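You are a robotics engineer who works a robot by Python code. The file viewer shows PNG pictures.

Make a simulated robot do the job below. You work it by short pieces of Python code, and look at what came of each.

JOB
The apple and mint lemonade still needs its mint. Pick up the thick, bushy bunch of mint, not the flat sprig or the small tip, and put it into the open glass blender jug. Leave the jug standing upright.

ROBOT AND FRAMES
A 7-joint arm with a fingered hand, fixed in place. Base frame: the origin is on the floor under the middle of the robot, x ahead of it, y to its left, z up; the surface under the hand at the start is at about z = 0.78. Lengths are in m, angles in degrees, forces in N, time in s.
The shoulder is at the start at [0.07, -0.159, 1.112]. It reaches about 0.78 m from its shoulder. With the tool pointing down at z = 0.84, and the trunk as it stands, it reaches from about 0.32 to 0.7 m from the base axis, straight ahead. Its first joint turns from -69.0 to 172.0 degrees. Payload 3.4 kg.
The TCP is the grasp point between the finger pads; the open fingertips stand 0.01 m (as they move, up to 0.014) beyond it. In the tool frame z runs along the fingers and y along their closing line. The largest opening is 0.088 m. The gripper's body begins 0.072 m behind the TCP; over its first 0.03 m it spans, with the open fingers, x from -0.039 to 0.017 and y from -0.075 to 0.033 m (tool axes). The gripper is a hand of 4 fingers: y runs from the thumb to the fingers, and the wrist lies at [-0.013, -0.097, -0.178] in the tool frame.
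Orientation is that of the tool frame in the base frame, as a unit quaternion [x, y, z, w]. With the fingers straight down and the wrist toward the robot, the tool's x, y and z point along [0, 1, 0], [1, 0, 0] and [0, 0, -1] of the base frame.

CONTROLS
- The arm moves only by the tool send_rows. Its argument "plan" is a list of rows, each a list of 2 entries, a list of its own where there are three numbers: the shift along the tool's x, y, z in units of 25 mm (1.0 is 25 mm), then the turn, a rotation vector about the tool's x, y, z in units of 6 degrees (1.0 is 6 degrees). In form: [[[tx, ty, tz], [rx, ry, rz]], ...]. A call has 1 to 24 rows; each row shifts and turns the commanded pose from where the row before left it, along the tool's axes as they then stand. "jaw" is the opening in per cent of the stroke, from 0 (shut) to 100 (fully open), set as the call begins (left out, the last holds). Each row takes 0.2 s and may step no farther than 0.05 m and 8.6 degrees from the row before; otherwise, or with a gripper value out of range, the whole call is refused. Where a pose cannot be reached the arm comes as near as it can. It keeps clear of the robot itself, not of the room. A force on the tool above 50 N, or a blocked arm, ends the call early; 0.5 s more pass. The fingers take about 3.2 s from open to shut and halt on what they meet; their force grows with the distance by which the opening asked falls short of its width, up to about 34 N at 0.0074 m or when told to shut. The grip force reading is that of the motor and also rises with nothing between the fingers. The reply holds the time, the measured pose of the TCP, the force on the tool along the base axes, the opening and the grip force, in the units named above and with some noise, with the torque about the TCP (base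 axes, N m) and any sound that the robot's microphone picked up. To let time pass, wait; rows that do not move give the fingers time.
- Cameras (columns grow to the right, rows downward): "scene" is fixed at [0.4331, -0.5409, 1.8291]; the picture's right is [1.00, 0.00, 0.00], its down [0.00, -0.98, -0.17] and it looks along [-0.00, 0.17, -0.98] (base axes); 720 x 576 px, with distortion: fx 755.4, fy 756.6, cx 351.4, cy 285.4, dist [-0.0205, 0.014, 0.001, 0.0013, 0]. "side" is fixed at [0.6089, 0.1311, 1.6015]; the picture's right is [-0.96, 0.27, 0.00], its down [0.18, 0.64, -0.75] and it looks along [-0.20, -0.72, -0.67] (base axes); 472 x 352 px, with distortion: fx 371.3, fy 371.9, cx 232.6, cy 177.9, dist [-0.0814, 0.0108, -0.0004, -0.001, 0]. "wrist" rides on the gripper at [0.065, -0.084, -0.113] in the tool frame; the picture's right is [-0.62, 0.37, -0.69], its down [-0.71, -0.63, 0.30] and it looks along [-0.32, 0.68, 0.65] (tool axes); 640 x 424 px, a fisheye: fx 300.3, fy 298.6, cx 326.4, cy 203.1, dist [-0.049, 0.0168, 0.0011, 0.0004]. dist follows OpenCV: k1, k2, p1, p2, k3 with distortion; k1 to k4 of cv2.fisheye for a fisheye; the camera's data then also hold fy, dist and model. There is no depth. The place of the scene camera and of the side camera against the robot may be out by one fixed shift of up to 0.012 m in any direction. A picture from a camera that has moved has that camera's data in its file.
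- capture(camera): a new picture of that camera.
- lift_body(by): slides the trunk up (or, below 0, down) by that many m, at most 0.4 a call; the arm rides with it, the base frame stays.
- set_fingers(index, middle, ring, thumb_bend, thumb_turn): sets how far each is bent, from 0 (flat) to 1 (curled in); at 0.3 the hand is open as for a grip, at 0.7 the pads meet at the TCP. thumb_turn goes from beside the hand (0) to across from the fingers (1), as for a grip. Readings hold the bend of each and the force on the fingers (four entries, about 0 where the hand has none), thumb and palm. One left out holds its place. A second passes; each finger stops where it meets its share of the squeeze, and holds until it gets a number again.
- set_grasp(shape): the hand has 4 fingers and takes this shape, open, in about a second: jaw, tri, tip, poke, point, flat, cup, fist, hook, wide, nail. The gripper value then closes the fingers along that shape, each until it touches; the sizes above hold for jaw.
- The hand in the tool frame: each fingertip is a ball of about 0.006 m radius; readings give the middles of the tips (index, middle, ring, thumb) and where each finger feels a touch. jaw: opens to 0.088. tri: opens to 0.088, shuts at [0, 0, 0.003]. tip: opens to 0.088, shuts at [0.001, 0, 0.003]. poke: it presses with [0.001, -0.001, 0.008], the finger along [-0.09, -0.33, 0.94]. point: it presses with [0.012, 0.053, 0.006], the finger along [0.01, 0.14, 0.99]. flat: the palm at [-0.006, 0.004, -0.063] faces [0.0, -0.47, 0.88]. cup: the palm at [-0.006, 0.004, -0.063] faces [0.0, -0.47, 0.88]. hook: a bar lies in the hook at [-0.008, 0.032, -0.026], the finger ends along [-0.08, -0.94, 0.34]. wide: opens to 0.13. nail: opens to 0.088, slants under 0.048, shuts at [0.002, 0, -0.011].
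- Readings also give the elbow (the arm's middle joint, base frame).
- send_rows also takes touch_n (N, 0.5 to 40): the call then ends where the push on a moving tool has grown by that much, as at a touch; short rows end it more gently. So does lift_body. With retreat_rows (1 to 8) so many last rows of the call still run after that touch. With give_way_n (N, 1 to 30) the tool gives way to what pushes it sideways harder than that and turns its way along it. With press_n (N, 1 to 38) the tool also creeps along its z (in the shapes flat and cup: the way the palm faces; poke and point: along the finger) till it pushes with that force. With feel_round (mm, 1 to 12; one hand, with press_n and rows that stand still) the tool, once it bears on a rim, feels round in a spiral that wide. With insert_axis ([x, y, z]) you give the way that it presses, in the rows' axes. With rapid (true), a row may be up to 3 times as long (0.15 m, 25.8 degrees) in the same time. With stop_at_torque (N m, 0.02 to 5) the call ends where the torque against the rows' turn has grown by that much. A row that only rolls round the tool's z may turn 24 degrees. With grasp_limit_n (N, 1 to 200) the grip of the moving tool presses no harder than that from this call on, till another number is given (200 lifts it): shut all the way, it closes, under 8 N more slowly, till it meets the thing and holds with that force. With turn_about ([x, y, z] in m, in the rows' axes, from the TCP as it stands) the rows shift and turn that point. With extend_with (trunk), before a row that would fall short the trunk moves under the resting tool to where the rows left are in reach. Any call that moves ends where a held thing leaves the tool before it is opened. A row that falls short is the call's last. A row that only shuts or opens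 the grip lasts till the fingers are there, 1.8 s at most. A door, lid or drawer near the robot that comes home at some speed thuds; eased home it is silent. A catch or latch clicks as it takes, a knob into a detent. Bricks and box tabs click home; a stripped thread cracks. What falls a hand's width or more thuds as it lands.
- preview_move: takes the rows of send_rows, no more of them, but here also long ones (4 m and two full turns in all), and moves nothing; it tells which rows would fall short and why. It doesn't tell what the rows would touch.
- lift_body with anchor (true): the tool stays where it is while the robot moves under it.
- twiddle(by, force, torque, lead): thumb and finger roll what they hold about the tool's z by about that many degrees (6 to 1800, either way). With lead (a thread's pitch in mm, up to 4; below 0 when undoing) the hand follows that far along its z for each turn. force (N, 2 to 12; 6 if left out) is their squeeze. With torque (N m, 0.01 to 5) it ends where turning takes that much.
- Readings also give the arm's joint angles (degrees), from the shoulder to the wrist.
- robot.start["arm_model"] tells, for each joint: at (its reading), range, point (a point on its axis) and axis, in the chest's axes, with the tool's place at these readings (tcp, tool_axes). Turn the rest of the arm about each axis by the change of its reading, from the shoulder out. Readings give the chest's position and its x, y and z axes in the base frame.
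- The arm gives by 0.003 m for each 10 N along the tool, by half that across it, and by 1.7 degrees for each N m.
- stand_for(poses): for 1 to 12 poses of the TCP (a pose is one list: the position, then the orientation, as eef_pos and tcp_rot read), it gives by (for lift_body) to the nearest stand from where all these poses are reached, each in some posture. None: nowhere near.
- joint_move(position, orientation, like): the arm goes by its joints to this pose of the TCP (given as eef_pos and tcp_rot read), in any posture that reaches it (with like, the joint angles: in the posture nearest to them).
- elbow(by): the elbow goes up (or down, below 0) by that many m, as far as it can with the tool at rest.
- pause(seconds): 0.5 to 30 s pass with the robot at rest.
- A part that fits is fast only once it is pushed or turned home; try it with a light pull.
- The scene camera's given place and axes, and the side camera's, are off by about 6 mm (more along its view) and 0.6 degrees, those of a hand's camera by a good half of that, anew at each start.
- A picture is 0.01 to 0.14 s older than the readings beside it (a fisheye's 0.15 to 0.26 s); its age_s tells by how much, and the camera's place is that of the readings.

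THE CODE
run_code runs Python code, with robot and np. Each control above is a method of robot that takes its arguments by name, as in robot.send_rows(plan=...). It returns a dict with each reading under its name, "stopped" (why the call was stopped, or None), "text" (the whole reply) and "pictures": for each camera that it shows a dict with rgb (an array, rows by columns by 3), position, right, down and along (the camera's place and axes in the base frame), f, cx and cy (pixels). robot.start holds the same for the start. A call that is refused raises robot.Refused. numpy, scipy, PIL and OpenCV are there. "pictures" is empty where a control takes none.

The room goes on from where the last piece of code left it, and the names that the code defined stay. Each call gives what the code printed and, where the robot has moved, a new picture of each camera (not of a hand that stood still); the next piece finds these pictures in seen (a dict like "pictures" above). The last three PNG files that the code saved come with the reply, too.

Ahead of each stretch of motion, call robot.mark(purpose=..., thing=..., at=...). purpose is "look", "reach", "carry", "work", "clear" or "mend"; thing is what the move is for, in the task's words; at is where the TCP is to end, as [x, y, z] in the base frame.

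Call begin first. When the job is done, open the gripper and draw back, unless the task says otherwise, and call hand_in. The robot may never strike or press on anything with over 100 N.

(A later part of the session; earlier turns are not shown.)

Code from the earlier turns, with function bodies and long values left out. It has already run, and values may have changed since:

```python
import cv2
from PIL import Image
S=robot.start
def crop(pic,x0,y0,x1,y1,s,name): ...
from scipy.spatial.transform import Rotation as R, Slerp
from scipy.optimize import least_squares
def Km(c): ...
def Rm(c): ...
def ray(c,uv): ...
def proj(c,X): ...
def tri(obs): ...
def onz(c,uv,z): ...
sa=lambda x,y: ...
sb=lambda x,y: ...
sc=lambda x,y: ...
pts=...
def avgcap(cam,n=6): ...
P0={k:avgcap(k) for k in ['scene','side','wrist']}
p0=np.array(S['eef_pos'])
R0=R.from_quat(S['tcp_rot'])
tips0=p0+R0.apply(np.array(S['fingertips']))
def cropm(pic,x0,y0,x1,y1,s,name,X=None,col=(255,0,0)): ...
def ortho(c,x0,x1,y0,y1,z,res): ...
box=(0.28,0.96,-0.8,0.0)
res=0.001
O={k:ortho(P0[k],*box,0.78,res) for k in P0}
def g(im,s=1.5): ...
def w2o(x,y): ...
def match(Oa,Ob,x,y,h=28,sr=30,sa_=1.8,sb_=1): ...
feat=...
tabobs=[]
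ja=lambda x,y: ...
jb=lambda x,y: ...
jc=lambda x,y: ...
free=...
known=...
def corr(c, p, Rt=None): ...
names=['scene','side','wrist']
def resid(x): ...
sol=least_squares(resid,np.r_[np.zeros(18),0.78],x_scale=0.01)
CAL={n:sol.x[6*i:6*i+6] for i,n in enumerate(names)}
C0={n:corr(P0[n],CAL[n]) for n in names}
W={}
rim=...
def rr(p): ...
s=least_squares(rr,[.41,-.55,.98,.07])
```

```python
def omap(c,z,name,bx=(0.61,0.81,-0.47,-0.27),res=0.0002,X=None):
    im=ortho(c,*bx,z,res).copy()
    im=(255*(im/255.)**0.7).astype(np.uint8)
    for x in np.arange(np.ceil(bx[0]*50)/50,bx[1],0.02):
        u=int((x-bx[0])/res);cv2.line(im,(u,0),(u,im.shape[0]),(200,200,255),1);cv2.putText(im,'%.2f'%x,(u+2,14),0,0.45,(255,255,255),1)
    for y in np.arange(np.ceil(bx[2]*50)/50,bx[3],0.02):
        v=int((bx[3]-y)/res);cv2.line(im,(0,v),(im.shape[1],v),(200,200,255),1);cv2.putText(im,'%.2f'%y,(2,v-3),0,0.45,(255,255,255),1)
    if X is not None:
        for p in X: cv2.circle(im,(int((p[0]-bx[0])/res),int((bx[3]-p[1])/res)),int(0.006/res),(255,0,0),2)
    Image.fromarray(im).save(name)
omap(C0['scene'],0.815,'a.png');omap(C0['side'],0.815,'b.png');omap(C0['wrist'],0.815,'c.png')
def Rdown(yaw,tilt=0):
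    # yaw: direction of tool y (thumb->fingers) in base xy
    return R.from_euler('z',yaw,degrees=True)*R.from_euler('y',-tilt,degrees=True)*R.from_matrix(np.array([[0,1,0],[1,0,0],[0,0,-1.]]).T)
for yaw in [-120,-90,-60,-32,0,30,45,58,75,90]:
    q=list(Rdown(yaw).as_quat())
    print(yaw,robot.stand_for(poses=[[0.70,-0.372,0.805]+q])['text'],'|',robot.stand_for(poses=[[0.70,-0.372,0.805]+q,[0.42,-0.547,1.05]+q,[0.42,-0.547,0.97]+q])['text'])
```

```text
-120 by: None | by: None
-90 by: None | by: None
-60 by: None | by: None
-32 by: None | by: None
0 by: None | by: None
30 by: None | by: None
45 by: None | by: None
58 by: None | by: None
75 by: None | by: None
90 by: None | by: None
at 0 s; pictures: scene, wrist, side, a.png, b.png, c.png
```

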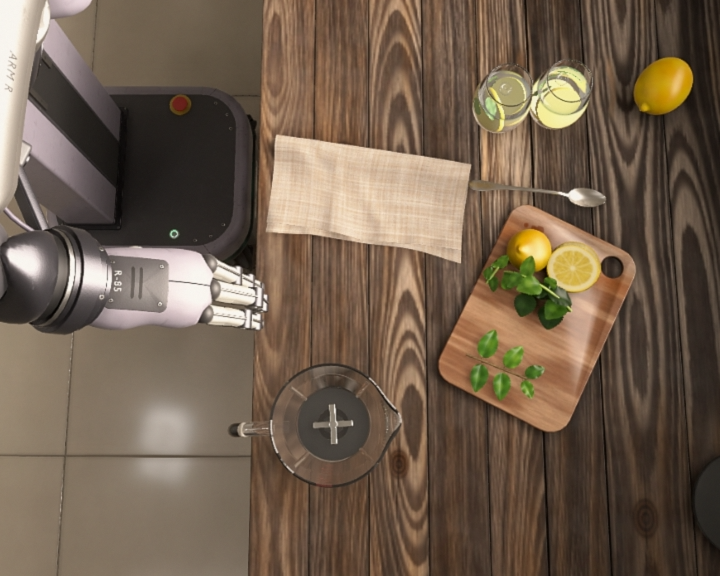

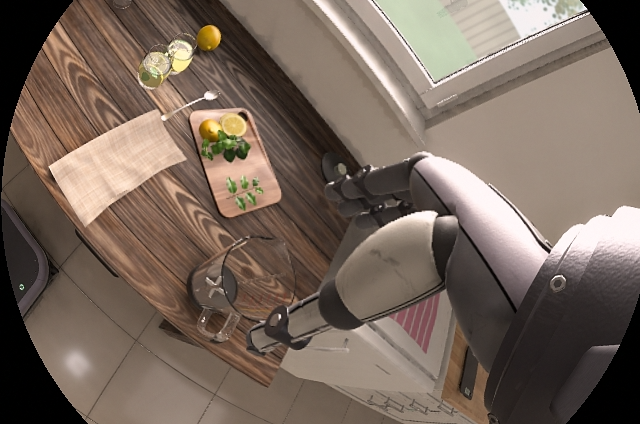

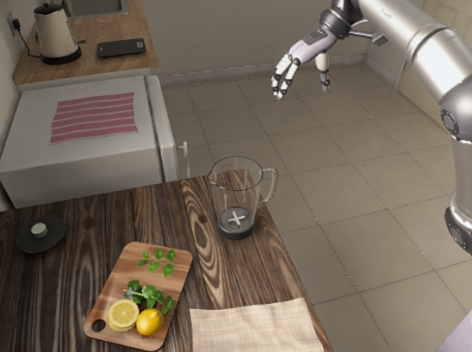

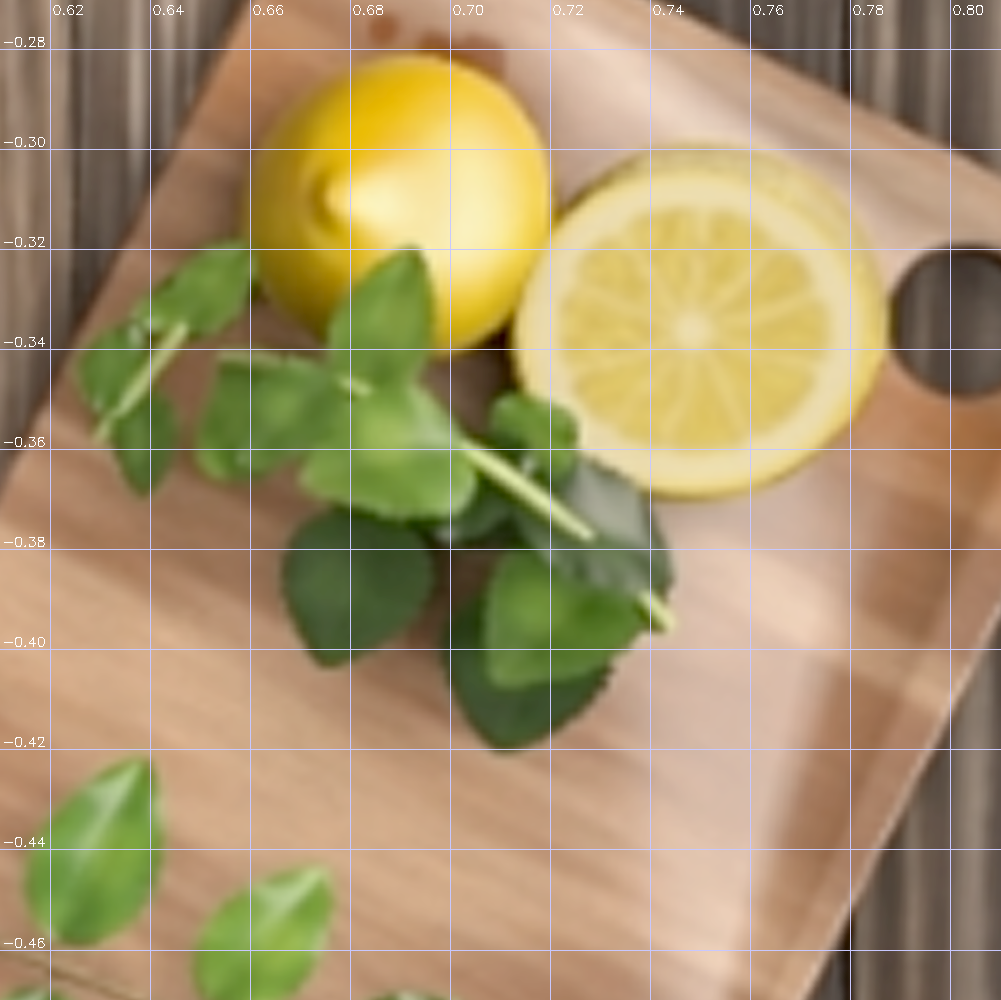

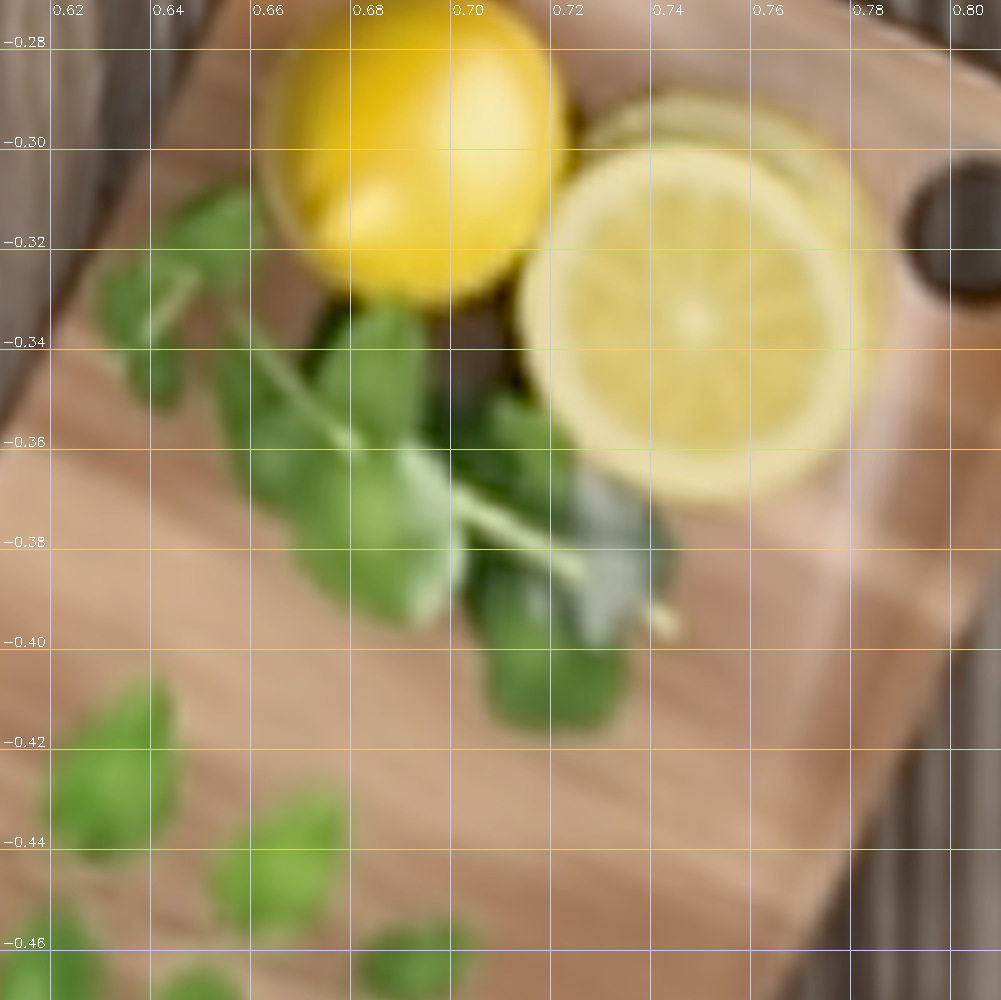

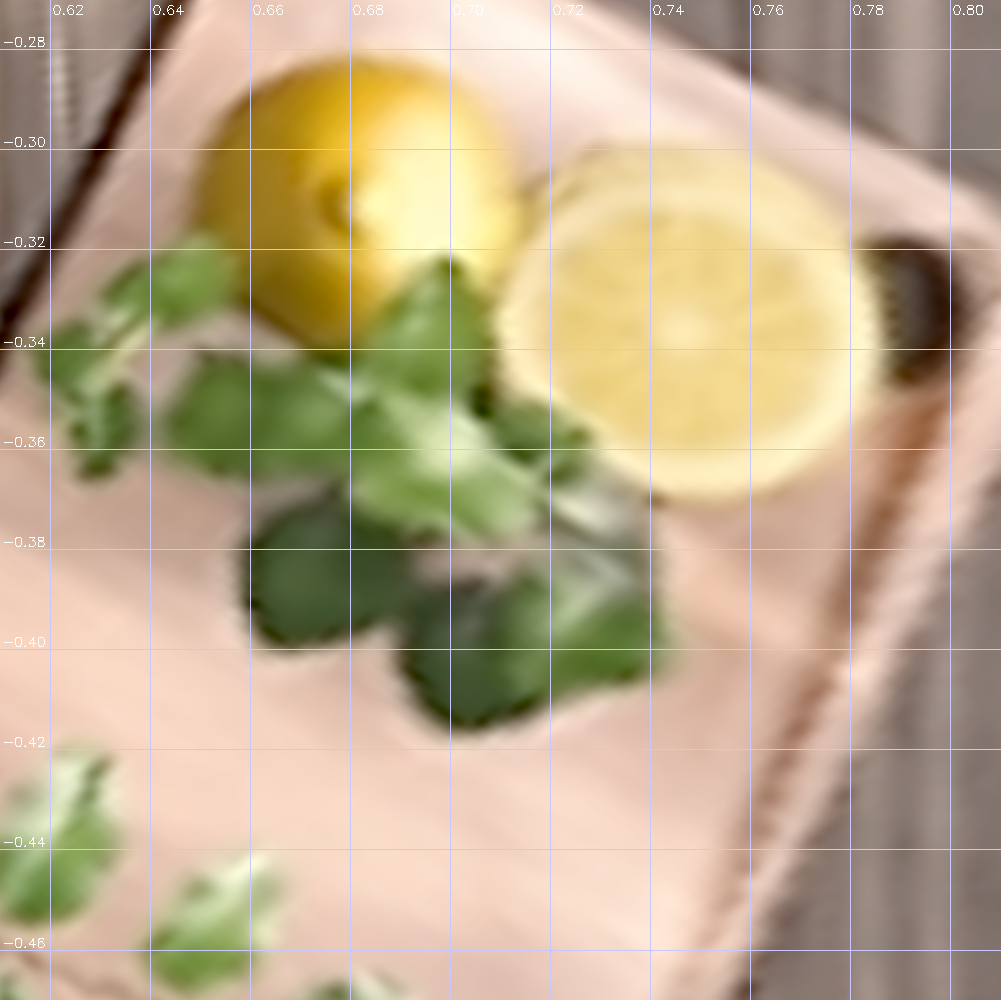

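```python
AM=S['arm_model'];q0=np.array(AM['at']);APT=np.array(AM['point']);AAX=np.array(AM['axis']);AAX/=np.linalg.norm(AAX,axis=1)[:,None];RNG=np.array(AM['range'])
CH=np.array(S['chest position']);CA=np.array(S['chest axes']).T
def fk(q,dz=0):
    Rr=np.eye(3);t=np.zeros(3);js=[]
    for i in range(7):
        js.append(Rr@APT[i]+t)
        Ri=R.from_rotvec(AAX[i]*np.radians(q[i]-q0[i])).as_matrix()
        t=t+Rr@(APT[i]-Ri@APT[i]);Rr=Rr@Ri
    f=lambda p:CH+CA@p+[0,0,dz]
    return f(Rr@np.array(AM['tcp'])+t),R.from_matrix(CA@Rr@np.array(AM['tool_axes']).T),np.array([f(j) for j in js])
for e in [2,10,20,30,40,50]:
    q=q0.copy();q[3]=e;_,_,js=fk(q);print(e,np.linalg.norm(js[5]-js[1]))
p,r,js=fk(q0);print(p,r.inv().apply(js-p))
def Rg(yaw,lean,pitch=0):
    # lean: about closing axis (wrist toward +tool x); pitch: about tool x (wrist toward -tool y)
    return Rdown(yaw,pitch)*R.from_euler('y',-lean,degrees=True)
G=np.array([0.698,-0.372,0.81])
for yaw in [30,45,58,70]:
  for pitch in [0,10,20]:
    row=[]
    for lean in [10,20,30,35,40,45,50]:
        r=Rg(yaw,lean,pitch);w=G+r.apply([-0.013,-0.097,-0.178])
        by=robot.stand_for(poses=[list(G)+list(r.as_quat())])['text']
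        row.append('%d: %.3f z%.2f %s'%(lean,np.linalg.norm(w[:2]-[0.07,-0.159]),w[2],by))
    print(yaw,pitch,row)
```

```text
2 0.5729458743665322
10 0.5748350024157348
20 0.5732602355631466
30 0.567324696470863
40 0.5570736241555456
50 0.5425851564821175
[ 0.3184 -0.4458  1.2547] [[ 0.3537 -0.2492  0.1415]
 [ 0.287  -0.2492  0.1415]
 [ 0.2909 -0.21    0.0674]
 [ 0.2716 -0.1192 -0.1074]
 [ 0.1837 -0.103  -0.1468]
 [-0.0126 -0.0969 -0.1779]
 [-0.0126 -0.0638 -0.134 ]]
30 0 ['10: 0.589 z0.99 by: None', '20: 0.564 z0.98 by: None', '30: 0.541 z0.97 by: -0.1', '35: 0.531 z0.96 by: -0.1', '40: 0.521 z0.95 by: -0.1', '45: 0.511 z0.95 by: -0.1', '50: 0.503 z0.93 by: -0.2']
30 10 ['10: 0.572 z0.97 by: None', '20: 0.547 z0.96 by: None', '30: 0.525 z0.95 by: -0.1', '35: 0.515 z0.94 by: -0.1', '40: 0.506 z0.94 by: -0.2', '45: 0.497 z0.93 by: -0.2', '50: 0.490 z0.92 by: -0.2']
30 20 ['10: 0.559 z0.94 by: None', '20: 0.534 z0.94 by: -0.1', '30: 0.512 z0.93 by: -0.2', '35: 0.502 z0.92 by: -0.2', '40: 0.493 z0.91 by: -0.2', '45: 0.486 z0.90 by: -0.2', '50: 0.479 z0.89 by: -0.2']
45 0 ['10: 0.609 z0.99 by: None', '20: 0.580 z0.98 by: None', '30: 0.553 z0.97 by: None', '35: 0.540 z0.96 by: -0.1', '40: 0.528 z0.95 by: -0.1', '45: 0.517 z0.95 by: -0.1', '50: 0.506 z0.93 by: -0.2']
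45 10 ['10: 0.600 z0.97 by: None', '20: 0.571 z0.96 by: None', '30: 0.544 z0.95 by: -0.2', '35: 0.532 z0.94 by: -0.1', '40: 0.520 z0.94 by: -0.2', '45: 0.509 z0.93 by: -0.2', '50: 0.499 z0.92 by: -0.2']
45 20 ['10: 0.594 z0.94 by: None', '20: 0.565 z0.94 by: None', '30: 0.538 z0.93 by: -0.2', '35: 0.525 z0.92 by: -0.2', '40: 0.513 z0.91 by: -0.2', '45: 0.503 z0.90 by: -0.2', '50: 0.493 z0.89 by: -0.2']
58 0 ['10: 0.630 z0.99 by: None', '20: 0.599 z0.98 by: None', '30: 0.570 z0.97 by: None', '35: 0.557 z0.96 by: None', '40: 0.544 z0.95 by: -0.2', '45: 0.532 z0.95 by: -0.1', '50: 0.520 z0.93 by: -0.2']
58 10 ['10: 0.628 z0.97 by: None', '20: 0.597 z0.96 by: None', '30: 0.568 z0.95 by: None', '35: 0.555 z0.94 by: None', '40: 0.542 z0.94 by: -0.2', '45: 0.530 z0.93 by: -0.2', '50: 0.519 z0.92 by: -0.2']
58 20 ['10: 0.627 z0.94 by: None', '20: 0.597 z0.94 by: None', '30: 0.568 z0.93 by: None', '35: 0.554 z0.92 by: None', '40: 0.541 z0.91 by: -0.2', '45: 0.529 z0.90 by: -0.2', '50: 0.518 z0.89 by: -0.2']
70 0 ['10: 0.650 z0.99 by: None', '20: 0.620 z0.98 by: None', '30: 0.591 z0.97 by: None', '35: 0.577 z0.96 by: None', '40: 0.565 z0.95 by: None', '45: 0.552 z0.95 by: None', '50: 0.541 z0.93 by: -0.2']
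70 10 ['10: 0.654 z0.97 by: None', '20: 0.624 z0.96 by: None', '30: 0.595 z0.95 by: None', '35: 0.582 z0.94 by: None', '40: 0.568 z0.94 by: None', '45: 0.556 z0.93 by: None', '50: 0.545 z0.92 by: -0.2']
70 20 ['10: 0.659 z0.94 by: None', '20: 0.629 z0.94 by: None', '30: 0.600 z0.93 by: None', '35: 0.586 z0.92 by: None', '40: 0.573 z0.91 by: None', '45: 0.560 z0.90 by: None', '50: 0.548 z0.89 by: None']
at 0 s; pictures: scene, wrist, side
```

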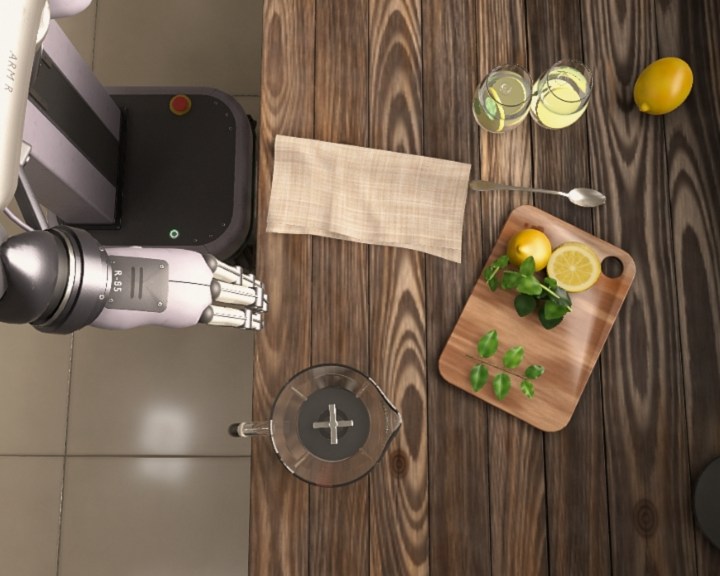

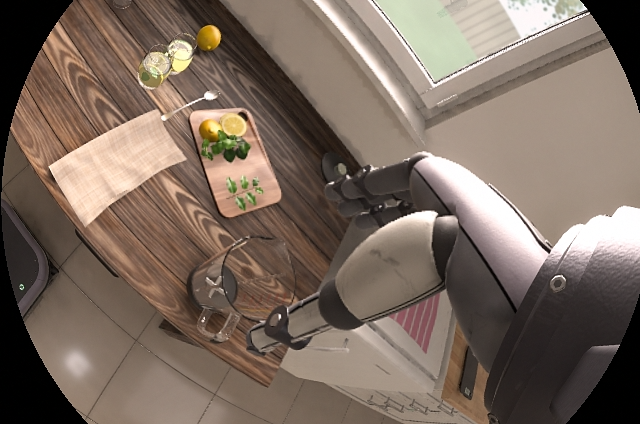

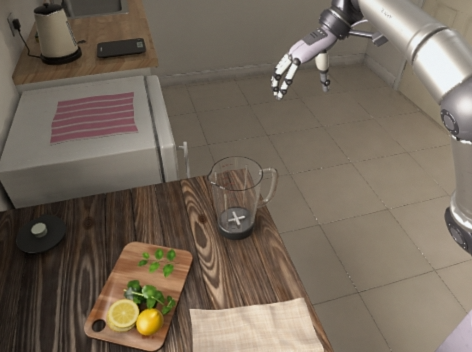

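```python
def rows_from(poses):
    rows=[]
    for (pa,ra),(pb,rb) in zip(poses[:-1],poses[1:]):
        rows.append([[float(v) for v in ra.inv().apply(pb-pa)/0.025],[float(v) for v in np.degrees((ra.inv()*rb).as_rotvec())/6]])
    return rows
def ease(n):
    t=np.linspace(0,1,n+1);return 0.35*t+0.65*(3*t**2-2*t**3)
def bez(ps,s):
    ps=[np.array(p,float) for p in ps]
    while len(ps)>1: ps=[a+(b-a)*s for a,b in zip(ps[:-1],ps[1:])]
    return ps[0]
def path(ps,ra,rb,n):
    sl=Slerp([0,1],R.concatenate([ra,rb]));return [(bez(ps,s),sl(min(1,max(0,s)))) for s in ease(n)]
def ik(p,r,qs,dz):
    def f(q):
        a,b,_=fk(q,dz);return np.r_[(a-p)*1000,np.degrees((b*r.inv()).as_rotvec())*3,(q-qs)*0.03]
    s=least_squares(f,np.clip(qs,RNG[:,0]+.1,RNG[:,1]-.1),bounds=(RNG[:,0],RNG[:,1]));return s.x,np.abs(s.fun[:6]).max()
G=np.array([0.702,-0.366,0.815])
for dz in [-0.1,-0.14]:
  for yaw,lean in [(52,30),(52,35),(58,35),(58,40),(45,30)]:
    r=Rg(yaw,lean);pre=G-r.apply([0,0,0.06])+[0,0,0.03]
    ps=path([p0,pre-[0,0,dz]],R0,r,16)+path([pre-[0,0,dz],G-[0,0,dz]],r,r,4)[1:]
    print(dz,yaw,lean,robot.preview_move(plan=rows_from(ps))['text'])
dz=-0.12;r=Rg(52,35);pre=G-r.apply([0,0,0.06])+[0,0,0.03]
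q=q0
for p,rr_ in path([p0+[0,0,dz],pre],R0,r,12)+[(G,r)]:
    q,e=ik(p,rr_,q,dz);js=fk(q,dz)[2];print(p,q.round(),round(e,2),js[3],js[5])
```

```text
-0.1 52 30 every row is in reach
fingertips at the last pose, as now bent (base frame): [[0.73, -0.324, 0.912], [0.74, -0.331, 0.918], [0.749, -0.337, 0.927], [0.672, -0.404, 0.915]]
-0.1 52 35 every row is in reach
fingertips at the last pose, as now bent (base frame): [[0.73, -0.324, 0.911], [0.74, -0.33, 0.918], [0.747, -0.336, 0.929], [0.672, -0.404, 0.915]]
-0.1 58 35 every row is in reach
fingertips at the last pose, as now bent (base frame): [[0.725, -0.321, 0.911], [0.736, -0.327, 0.918], [0.744, -0.332, 0.929], [0.676, -0.407, 0.915]]
-0.1 58 40 every row is in reach
fingertips at the last pose, as now bent (base frame): [[0.726, -0.322, 0.911], [0.736, -0.327, 0.92], [0.743, -0.331, 0.931], [0.676, -0.407, 0.915]]
-0.1 45 30 every row is in reach
fingertips at the last pose, as now bent (base frame): [[0.734, -0.327, 0.912], [0.744, -0.336, 0.918], [0.751, -0.343, 0.927], [0.667, -0.4, 0.915]]
-0.14 52 30 every row is in reach
fingertips at the last pose, as now bent (base frame): [[0.73, -0.324, 0.952], [0.74, -0.331, 0.958], [0.748, -0.337, 0.967], [0.672, -0.404, 0.955]]
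-0.14 52 35 every row is in reach
fingertips at the last pose, as now bent (base frame): [[0.73, -0.324, 0.951], [0.74, -0.331, 0.958], [0.747, -0.337, 0.969], [0.672, -0.404, 0.955]]
-0.14 58 35 every row is in reach
fingertips at the last pose, as now bent (base frame): [[0.725, -0.321, 0.951], [0.736, -0.327, 0.958], [0.744, -0.332, 0.969], [0.676, -0.407, 0.955]]
-0.14 58 40 every row is in reach
fingertips at the last pose, as now bent (base frame): [[0.726, -0.322, 0.951], [0.736, -0.327, 0.959], [0.743, -0.331, 0.971], [0.676, -0.407, 0.955]]
-0.14 45 30 every row is in reach
fingertips at the last pose, as now bent (base frame): [[0.734, -0.328, 0.952], [0.744, -0.336, 0.958], [0.751, -0.343, 0.967], [0.667, -0.4, 0.955]]
[ 0.3194 -0.448   1.1333] [ 152.   -2.  -93.   84. -115.   96.   97.] 0.0 [ 0.2    -0.1763  1.2415] [ 0.2227 -0.4607  1.3113]
[ 0.3343 -0.4437  1.1233] [ 151.   -4.  -91.   86. -113.   94.   95.] 0.0 [ 0.2059 -0.1702  1.2387] [ 0.236  -0.4557  1.3004]
[ 0.3573 -0.437   1.1078] [ 149.   -5.  -88.   88. -110.   91.   91.] 0.0 [ 0.2145 -0.1618  1.234 ] [ 0.2564 -0.4482  1.2836]
[ 0.3866 -0.4285  1.0881] [ 147.   -7.  -84.   91. -107.   87.   87.] 0.0 [ 0.2251 -0.1531  1.2272] [ 0.2826 -0.4389  1.262 ]
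[ 0.4208 -0.4186  1.0651] [ 144.   -8.  -80.   92. -102.   84.   81.] 0.0 [ 0.2372 -0.1454  1.2183] [ 0.313  -0.4285  1.2368]
[ 0.4582 -0.4077  1.04  ] [141.  -9. -75.  93. -98.  79.  76.] 0.0 [ 0.2506 -0.14    1.2073] [ 0.3463 -0.4177  1.209 ]
[ 0.4971 -0.3964  1.0137] [138. -10. -71.  92. -93.  76.  70.] 0.0 [ 0.2649 -0.1376  1.1941] [ 0.3811 -0.4069  1.1799]
[ 0.5361 -0.3851  0.9875] [134. -10. -67.  89. -88.  72.  64.] 0.0 [ 0.2797 -0.1381  1.1786] [ 0.4161 -0.3967  1.1508]
[ 0.5735 -0.3742  0.9624] [129.  -9. -63.  84. -84.  69.  59.] 0.0 [ 0.2941 -0.1415  1.1613] [ 0.4499 -0.3874  1.1228]
[ 0.6077 -0.3643  0.9394] [125.  -7. -61.  79. -81.  66.  55.] 0.0 [ 0.3071 -0.1471  1.1427] [ 0.481  -0.3794  1.0972]
[ 0.637  -0.3558  0.9196] [121.  -6. -59.  73. -79.  64.  52.] 0.0 [ 0.318  -0.1542  1.1243] [ 0.5079 -0.3728  1.0753]
[ 0.66   -0.3491  0.9042] [117.  -4. -58.  67. -78.  62.  50.] 0.0 [ 0.326  -0.1616  1.1079] [ 0.5291 -0.3678  1.0582]
[ 0.6749 -0.3448  0.8941] [115.  -3. -57.  62. -77.  61.  49.] 0.0 [ 0.3309 -0.1675  1.096 ] [ 0.5429 -0.3647  1.0471]
[ 0.702 -0.366  0.815] [102.   6. -54.  45. -74.  55.  50.] 0.01 [ 0.3428 -0.2112  1.0321] [ 0.57   -0.3859  0.9679]
at 0 s; pictures: scene, wrist, side
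```

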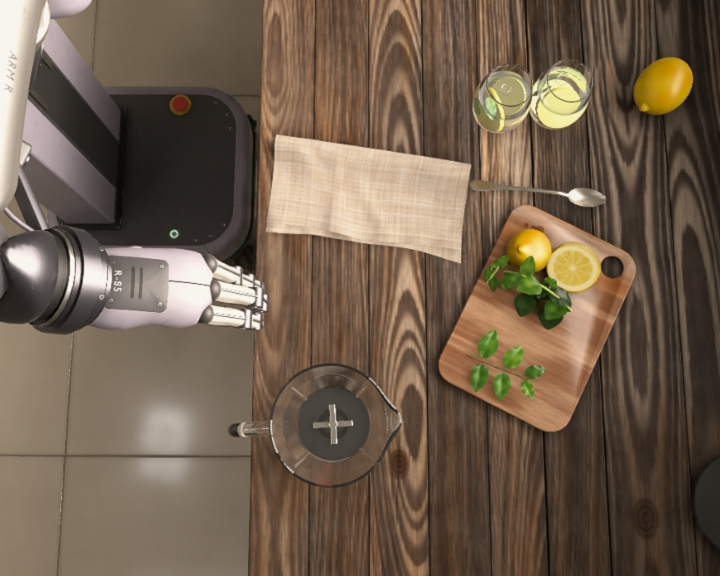

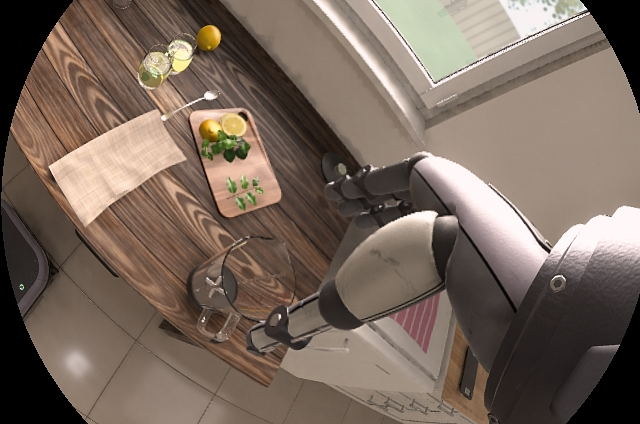

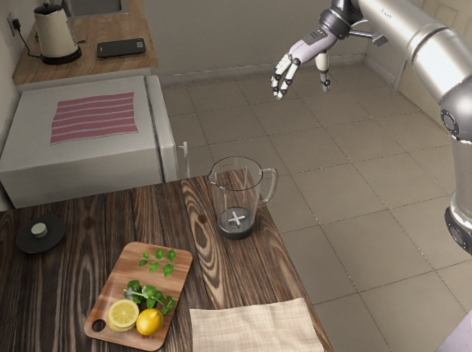

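```python
def st(o): return np.array(o['eef_pos']),R.from_quat(o['tcp_rot'])
RG=Rg(54,30);G=np.array([0.701,-0.366,0.817]);pre=G-RG.apply([0,0,0.055])+[0,0,0.025]
robot.mark(purpose='reach',thing='thick, bushy bunch of mint',at=[float(v) for v in G])
o=robot.lift_body(by=-0.10);p,r=st(o);print(p,o['stopped'])
ps=path([p,[0.56,-0.36,1.08],pre],r,RG,17)
o=robot.send_rows(plan=rows_from(ps),jaw=70);print(o['text']);print(pre)
```

```text
[ 0.3188 -0.4476  1.1546] None
time_s: 6.4
eef_pos: [0.6809, -0.3488, 0.8901]
tcp_rot: [0.297, 0.919, -0.08, 0.248]
wrist_force: [-0.8, -0.5, 0.0]
wrist_torque: [-0.04, 0.02, 0.0]
width: 0.064
grasp_force: 0.0
shape: jaw
bend: [0.42, 0.42, 0.42, 0.41, 0.99]
finger forces: [0.1, 0.0, 0.0, 0.0, 0.0, 0.1]
fingertips: [[0.0049, 0.0372, 0.0041], [-0.009, 0.0361, 0.003], [-0.0227, 0.0377, 0.0002], [0.0004, -0.0366, 0.0032]]
joint angles: [110.3, 2.2, -56.6, 52.5, -80.5, 63.6, 54.7]
elbow: [0.3374, -0.1975, 1.0948]
joints allow a turn about the tool's z of: [100.0, -20.0]
trunk travel left (down, up): [-0.635, 0.205]
chest position: [0.0015, -0.0013, 1.0128]
chest axes: [[1.0, 0.0, -0.001], [0.0, 1.0, 0.0012], [0.001, -0.0012, 1.0]]
[ 0.6788 -0.3498  0.8896]
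at 6 s; pictures: scene, wrist, side
```

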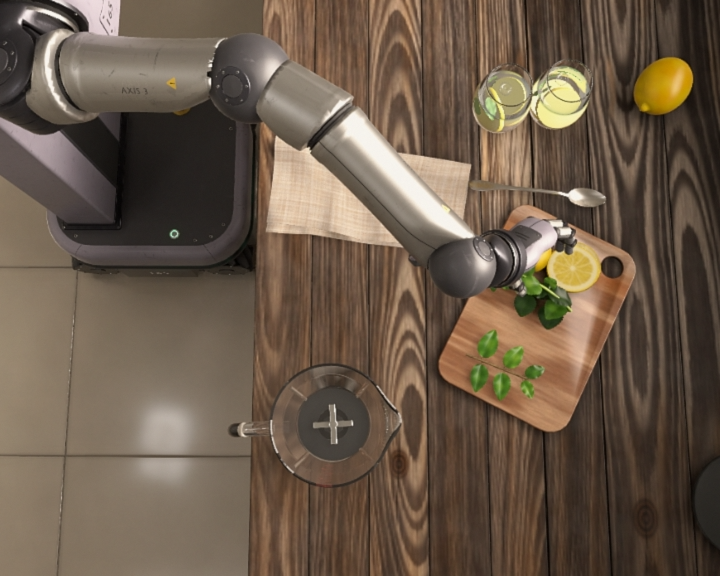

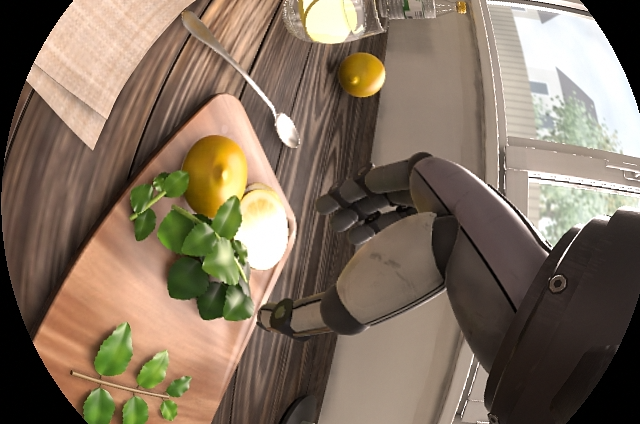

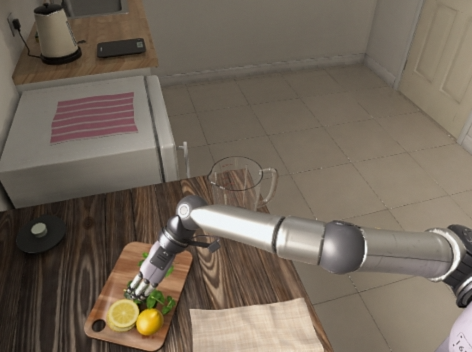

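```python
o1=o;cmd=(pre.copy(),RG)
P1={k:avgcap(k) for k in names};C1={n:corr(P1[n],CAL[n]) for n in names}
p1,R1=st(o1);tips1=p1+R1.apply(np.array(o1['fingertips']))
print(list(enumerate(W)))
cropm(C1['wrist'],115,120,305,335,5,'a.png',np.array(list(W.values())))
cropm(C1['scene'],490,205,610,335,8,'b.png',tips1)
cropm(C1['side'],100,255,190,345,11,'c.png',tips1)
```

```text
[(0, 'slice c'), (1, 'lemon tip'), (2, 'hole'), (3, 'leaf up tip'), (4, 'stem end R'), (5, 'stem end L'), (6, 'stem mid'), (7, 'stem mid2'), (8, 'stem mid3'), (9, 'dark1 tip'), (10, 'dark2 tip'), (11, 'green R tip'), (12, 'big top'), (13, 'small leaf'), (14, 'left leaf'), (15, 'tip leaf')]
at 6 s; pictures: a.png, b.png, c.png
```

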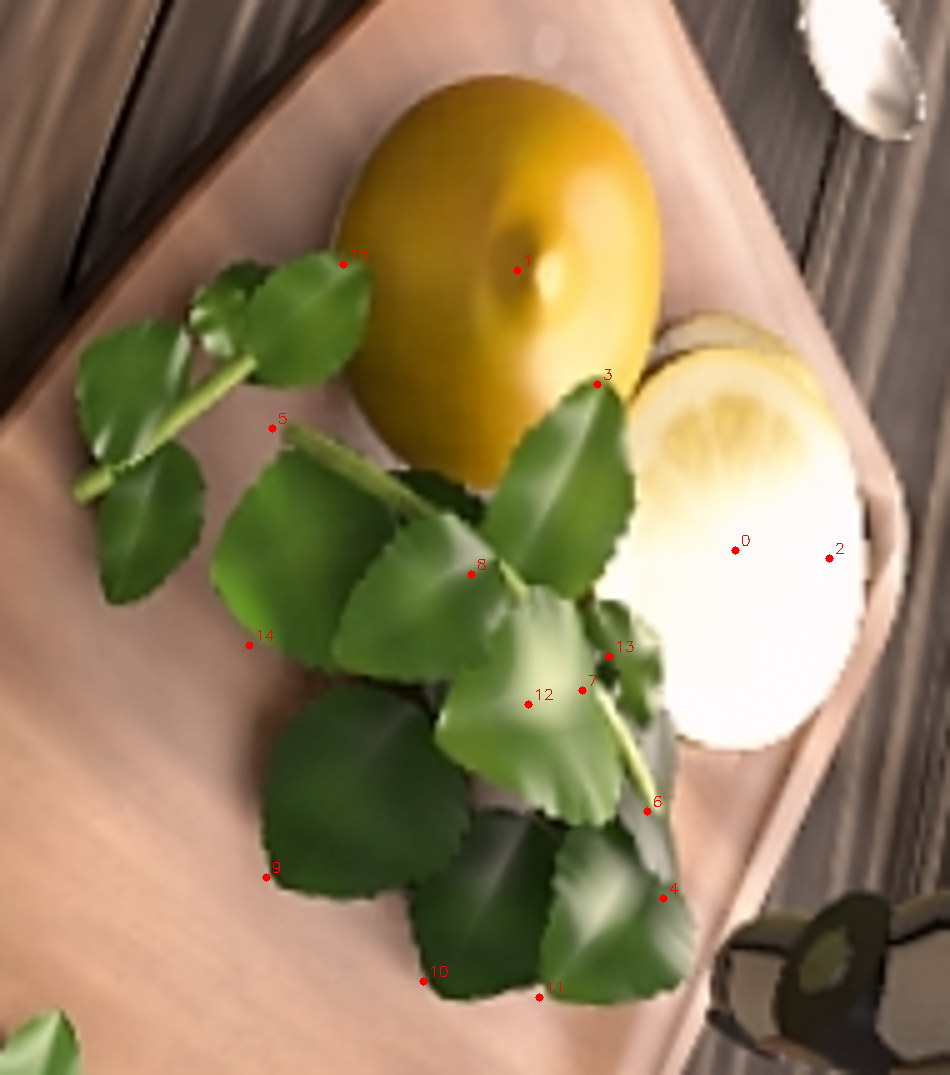

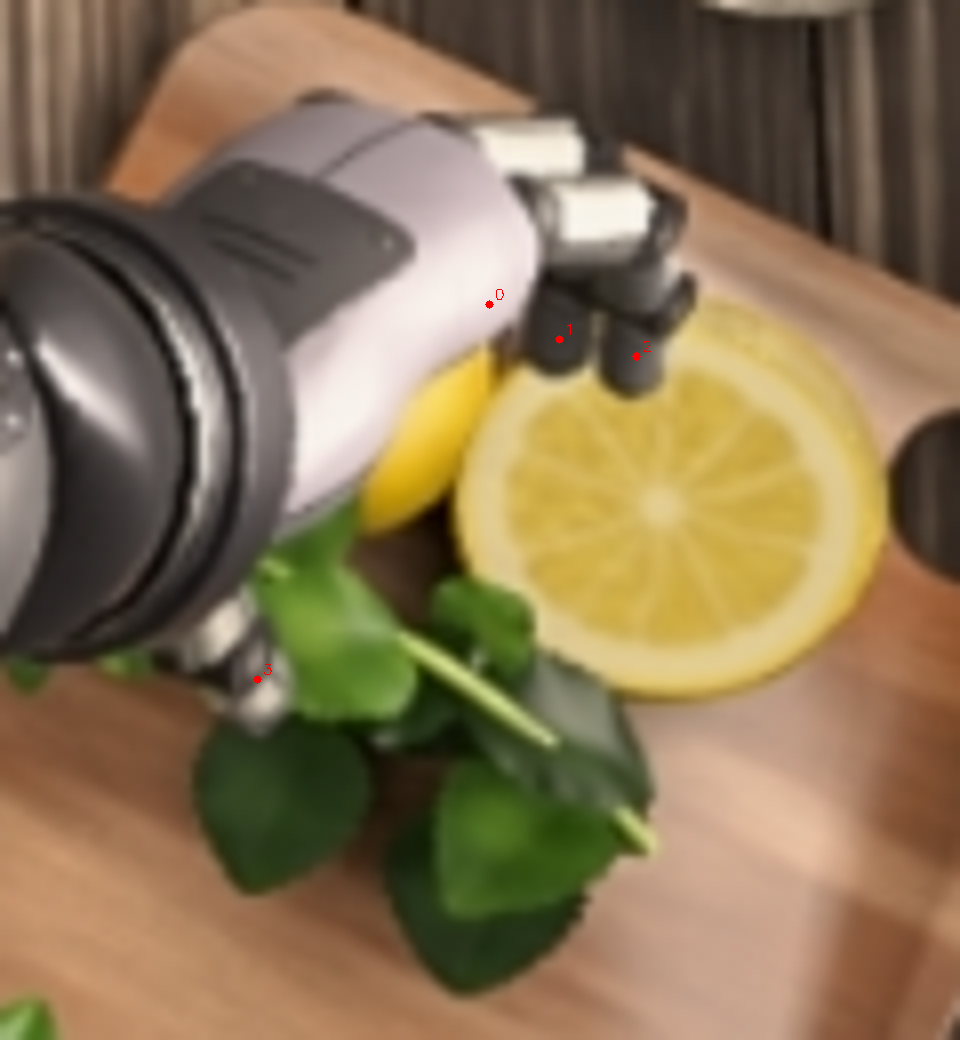

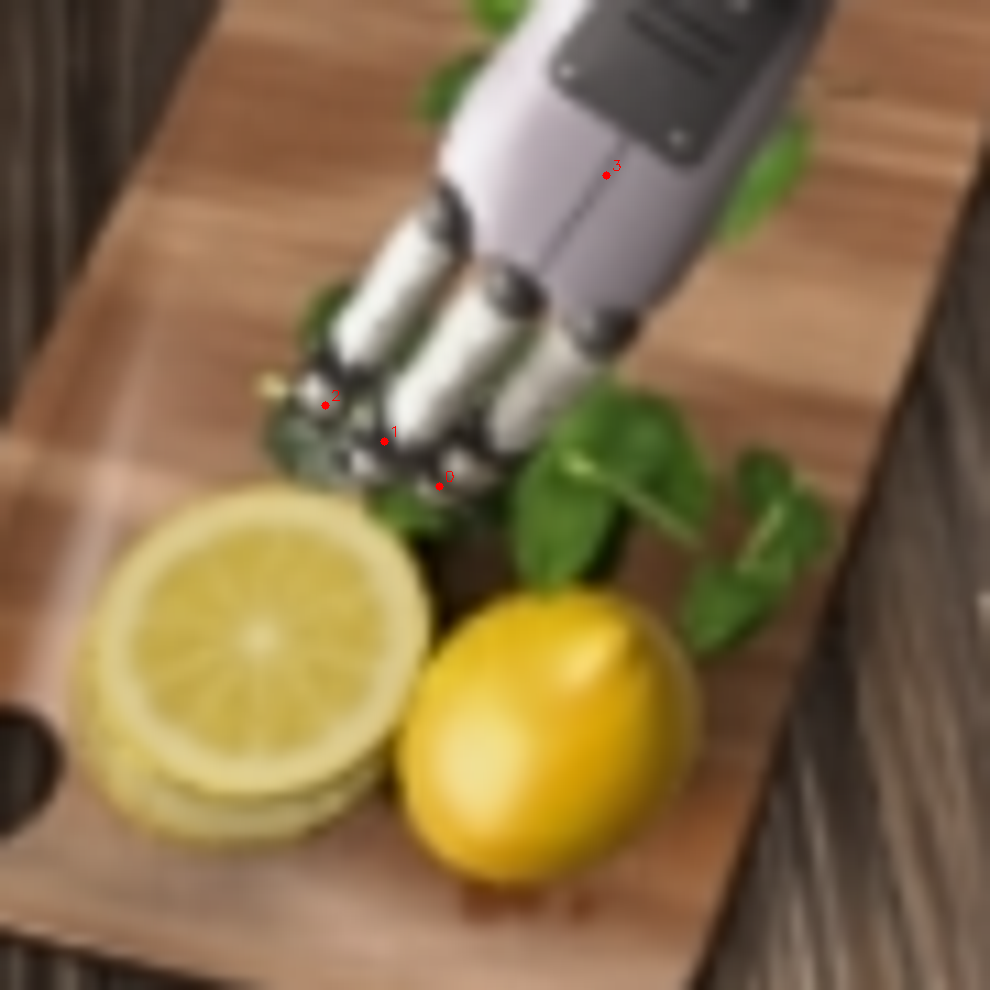

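```python
sw=lambda x,y:np.array([115+x/5-.5,120+y/5-.5])
cams={'scene':(C0['scene'],sa),'side':(C0['side'],sb),'w0':(C0['wrist'],sc),'w1':(C1['wrist'],sw)}
def T(**k): 
    X,e=tri([(cams[n][0],cams[n][1](*v)) for n,v in k.items()]);return X,np.abs(e).max()
for nm,k in {'lemon tip':dict(scene=(418,272),side=(675,580),w1=(538,265)),'up tip':dict(scene=(500,322),side=(603,540),w1=(603,376)),
 'stemL':dict(scene=(308,430),side=(755,490),w1=(285,430)),'stem3':dict(scene=(462,467),side=(622,403),w1=(522,592)),'stem2':dict(scene=(562,523),side=(530,385),w1=(600,695)),'stem6':dict(scene=(695,615),side=(405,355),w1=(655,800)),
 'top corner':dict(scene=(398,552),w0=(440,515),w1=(438,737)),'top corner2':dict(scene=(555,590),w0=(565,490),w1=(600,822)),'B tip':dict(scene=(345,512),w1=(335,662)),
 'dark1':dict(scene=(432,747),w0=(503,688),w1=(275,882)),'dark2':dict(scene=(620,835),w0=(645,655),w1=(445,995)),'greenR':dict(scene=(605,762),w0=(660,585),w1=(550,995)),'A tip':dict(scene=(292,525),w1=(213,570)),'small':dict(scene=(600,475),side=(490,475),w1=(605,602))}.items(): print(nm,*T(**k))
# planar leaf fits: outline in one view, matched to outline points of the others
def dense(poly,n=8):
    poly=np.array(poly,float);return np.vstack([np.linspace(a,b,n,endpoint=False) for a,b in zip(poly,np.roll(poly,-1,0))])
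leaves={
'top':(0.833,('scene',[(480,462),(520,468),(560,520),(573,560),(550,590),(490,595),(430,578),(398,552),(425,505),(450,475)]),{'w1':[(530,590),(575,605),(595,690),(620,780),(600,822),(560,815),(490,775),(438,737),(455,685),(500,650)],'side':[(520,330),(545,285),(600,275),(660,295),(680,340),(580,415),(535,390)]}),
'up':(0.828,('scene',[(500,322),(522,365),(522,430),(500,462),(460,462),(422,440),(422,395),(455,350)]),{'w1':[(603,376),(627,420),(634,510),(600,575),(570,597),(520,575),(485,525),(520,445),(560,400)],'side':[(603,540),(572,490),(572,440),(665,450),(645,505)]}),
'B':(0.82,('w1',[(335,662),(350,595),(400,535),(450,513),(490,555),(510,610),(480,665),(410,682)]),{'scene':[(345,512),(360,460),(400,438),(440,465),(425,505),(385,520)]}),
'A':(0.80,('w1',[(213,570),(240,500),(290,450),(350,475),(400,520),(380,600),(330,668),(260,635)]),{'scene':[(292,525),(298,470),(312,437),(360,435),(310,552),(355,548)]}),
'gR':(0.822,('scene',[(605,762),(592,700),(600,645),(630,627),(690,655),(750,680),(748,715),(690,755)]),{'w1':[(550,995),(545,930),(565,840),(610,825),(670,890),(697,950),(675,990),(610,1003)],'side':[(475,222),(420,222),(370,245),(358,290),(490,270)]}),
'd1':(0.795,('scene',[(432,747),(390,700),(380,645),(410,590),(470,580),(520,615),(535,660),(500,715)]),{'w1':[(275,882),(263,800),(290,720),(350,685),(420,705),(470,800),(440,865),(360,897)]}),
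'd2':(0.795,('w1',[(445,995),(412,920),(430,860),(480,812),(550,820),(590,880),(570,960),(510,992)]),{'scene':[(620,835),(570,795),(547,730),(570,685),(720,760),(680,805)]}),
}
L3={}
for nm,(z0,(cn,poly),oth) in leaves.items():
    rs=[ray(cams[cn][0],cams[cn][1](*u)) for u in dense(poly)];o_=rs[0][0];D=np.array([d for _,d in rs]);c=o_+D.mean(0)*(z0-o_[2])/D.mean(0)[2]
    def X3(p):
        n=np.array([-p[1],-p[2],1]);t=((c+[0,0,p[0]]-o_)@n)/(D@n);return o_+D*t[:,None]
    def f(p):
        X=X3(p);r=[p[1]*.5,p[2]*.5]
        for n,us in oth.items():
            uv=proj(cams[n][0],X)
            r+=[np.linalg.norm(uv-cams[n][1](*u),axis=1).min() for u in us]
        return r
    s=least_squares(f,[0,0,0],x_scale=[.003,.2,.2],diff_step=None);L3[nm]=X3(s.x);print(nm,L3[nm].mean(0),s.x[1:],L3[nm][:,2].min().round(3),L3[nm][:,2].max().round(3),np.abs(s.fun).max().round(1))
# slice's top rim
rimS={'scene':[(610,410),(650,305),(790,243),(930,310),(975,410),(925,520),(790,575),(690,535)],'side':[(330,432),(485,580),(320,738),(160,600),(210,480),(440,680)],'w1':[(725,350),(810,410),(860,560),(835,690),(740,748),(680,735),(640,395)]}
def f(p):
    n=np.array([-p[3],-p[4],1]);r=[]
    for k,us in rimS.items():
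        for u in us:
            o_,d=ray(cams[k][0],cams[k][1](*u));X=o_+d*((p[:3]-o_)@n)/(d@n);r.append(np.linalg.norm(X-p[:3])-p[5])
    return np.array(r)*1000
s=least_squares(f,[.749,-.335,.813,0,0,.035]);print('slice',s.x,np.abs(s.fun).max());SL=s.x
```

```text
lemon tip [ 0.6746 -0.311   0.8249] 0.8
up tip [ 0.6884 -0.3216  0.8286] 0.6
stemL [ 0.6568 -0.3388  0.8055] 1.0
stem3 [ 0.6802 -0.3509  0.8308] 0.5
stem2 [ 0.6992 -0.3614  0.8302] 1.3
stem6 [ 0.7254 -0.3778  0.8244] 1.4
top corner [ 0.6654 -0.3671  0.8354] 3.8
top corner2 [ 0.6941 -0.3769  0.8381] 1.6
B tip [ 0.6567 -0.3617  0.8277] 2.9
dark1 [ 0.6812 -0.4001  0.7919] 0.8
dark2 [ 0.7167 -0.4174  0.7948] 1.8
greenR [ 0.7066 -0.4067  0.8249] 1.4
A tip [ 0.6524 -0.3578  0.8042] 0.2
small [ 0.7106 -0.3494  0.8183] 1.4
top [ 0.6831 -0.3644  0.8355] [ 0.0275 -0.2985] 0.831 0.839 3.8
up [ 0.6824 -0.3391  0.8327] [ 0.364  -0.2668] 0.829 0.837 2.8
B [ 0.6661 -0.3544  0.8298] [ 0.666 -0.556] 0.825 0.836 0.9
A [ 0.67   -0.353   0.8012] [-0.2518  0.4541] 0.79 0.81 2.2
gR [ 0.7175 -0.3943  0.8277] [ 0.3164 -0.2468] 0.822 0.834 2.2
d1 [ 0.6831 -0.3841  0.8055] [0.7251 0.0922] 0.797 0.815 2.4
d2 [ 0.7174 -0.3995  0.8047] [0.2664 0.253 ] 0.8 0.81 2.0
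slice [ 0.7487 -0.3355  0.8136  0.1716 -0.161   0.0336] 1.813050982995508
at 6 s; pictures: none, as the robot has not moved
```

```python
G=np.array([0.7025,-0.3665,0.823]);RG2=Rg(56,31)
ps=path([cmd[0],G],cmd[1],RG2,7);rows=rows_from(ps)
pv=robot.preview_move(plan=rows)['text'];print(pv)
if pv.startswith('every row'):
    robot.mark(purpose='reach',thing='thick, bushy bunch of mint',at=[float(v) for v in G])
    o=robot.send_rows(plan=rows,jaw=62,touch_n=3);print(o['text']);cmd=(G.copy(),RG2)
def look(o,boxes):
    C={n:corr(avgcap(n,4),CAL[n]) for n in names};p,r=st(o);t=p+r.apply(np.array(o['fingertips']))
    for (n,b),fn in zip(boxes.items(),'abc'): cropm(C[n],*b,fn+'.png',t)
    return C
C2=look(o,{'wrist':(170,100,420,350,4),'scene':(480,215,610,345,8),'side':(95,260,190,345,11)})
```

```text
every row is in reach
fingertips at the last pose, as now bent (base frame): [[0.723, -0.334, 0.817], [0.732, -0.341, 0.825], [0.741, -0.346, 0.835], [0.685, -0.397, 0.821]]
time_s: 9.8
eef_pos: [0.7033, -0.3656, 0.8231]
tcp_rot: [0.283, 0.921, -0.08, 0.257]
wrist_force: [0.6, 0.7, 0.3]
wrist_torque: [-0.02, 0.03, -0.02]
width: 0.0547
grasp_force: 0.0
shape: jaw
bend: [0.45, 0.46, 0.45, 0.45, 1.0]
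finger forces: [0.1, 0.0, 0.1, 0.0, 0.0, 0.0]
fingertips: [[0.0052, 0.0326, 0.0037], [-0.0089, 0.0331, 0.0027], [-0.023, 0.034, -0.0004], [-0.0005, -0.0328, 0.0021]]
joint angles: [97.6, 11.5, -54.3, 33.3, -78.8, 59.1, 56.5]
elbow: [0.3398, -0.2381, 1.032]
joints allow a turn about the tool's z of: [150.0, 0.0]
trunk travel left (down, up): [-0.635, 0.205]
chest position: [0.0016, -0.0016, 1.0128]
chest axes: [[1.0, 0.0, -0.0012], [0.0, 1.0, 0.0015], [0.0012, -0.0015, 1.0]]
at 10 s; pictures: scene, wrist, side, a.png, b.png, c.png
```

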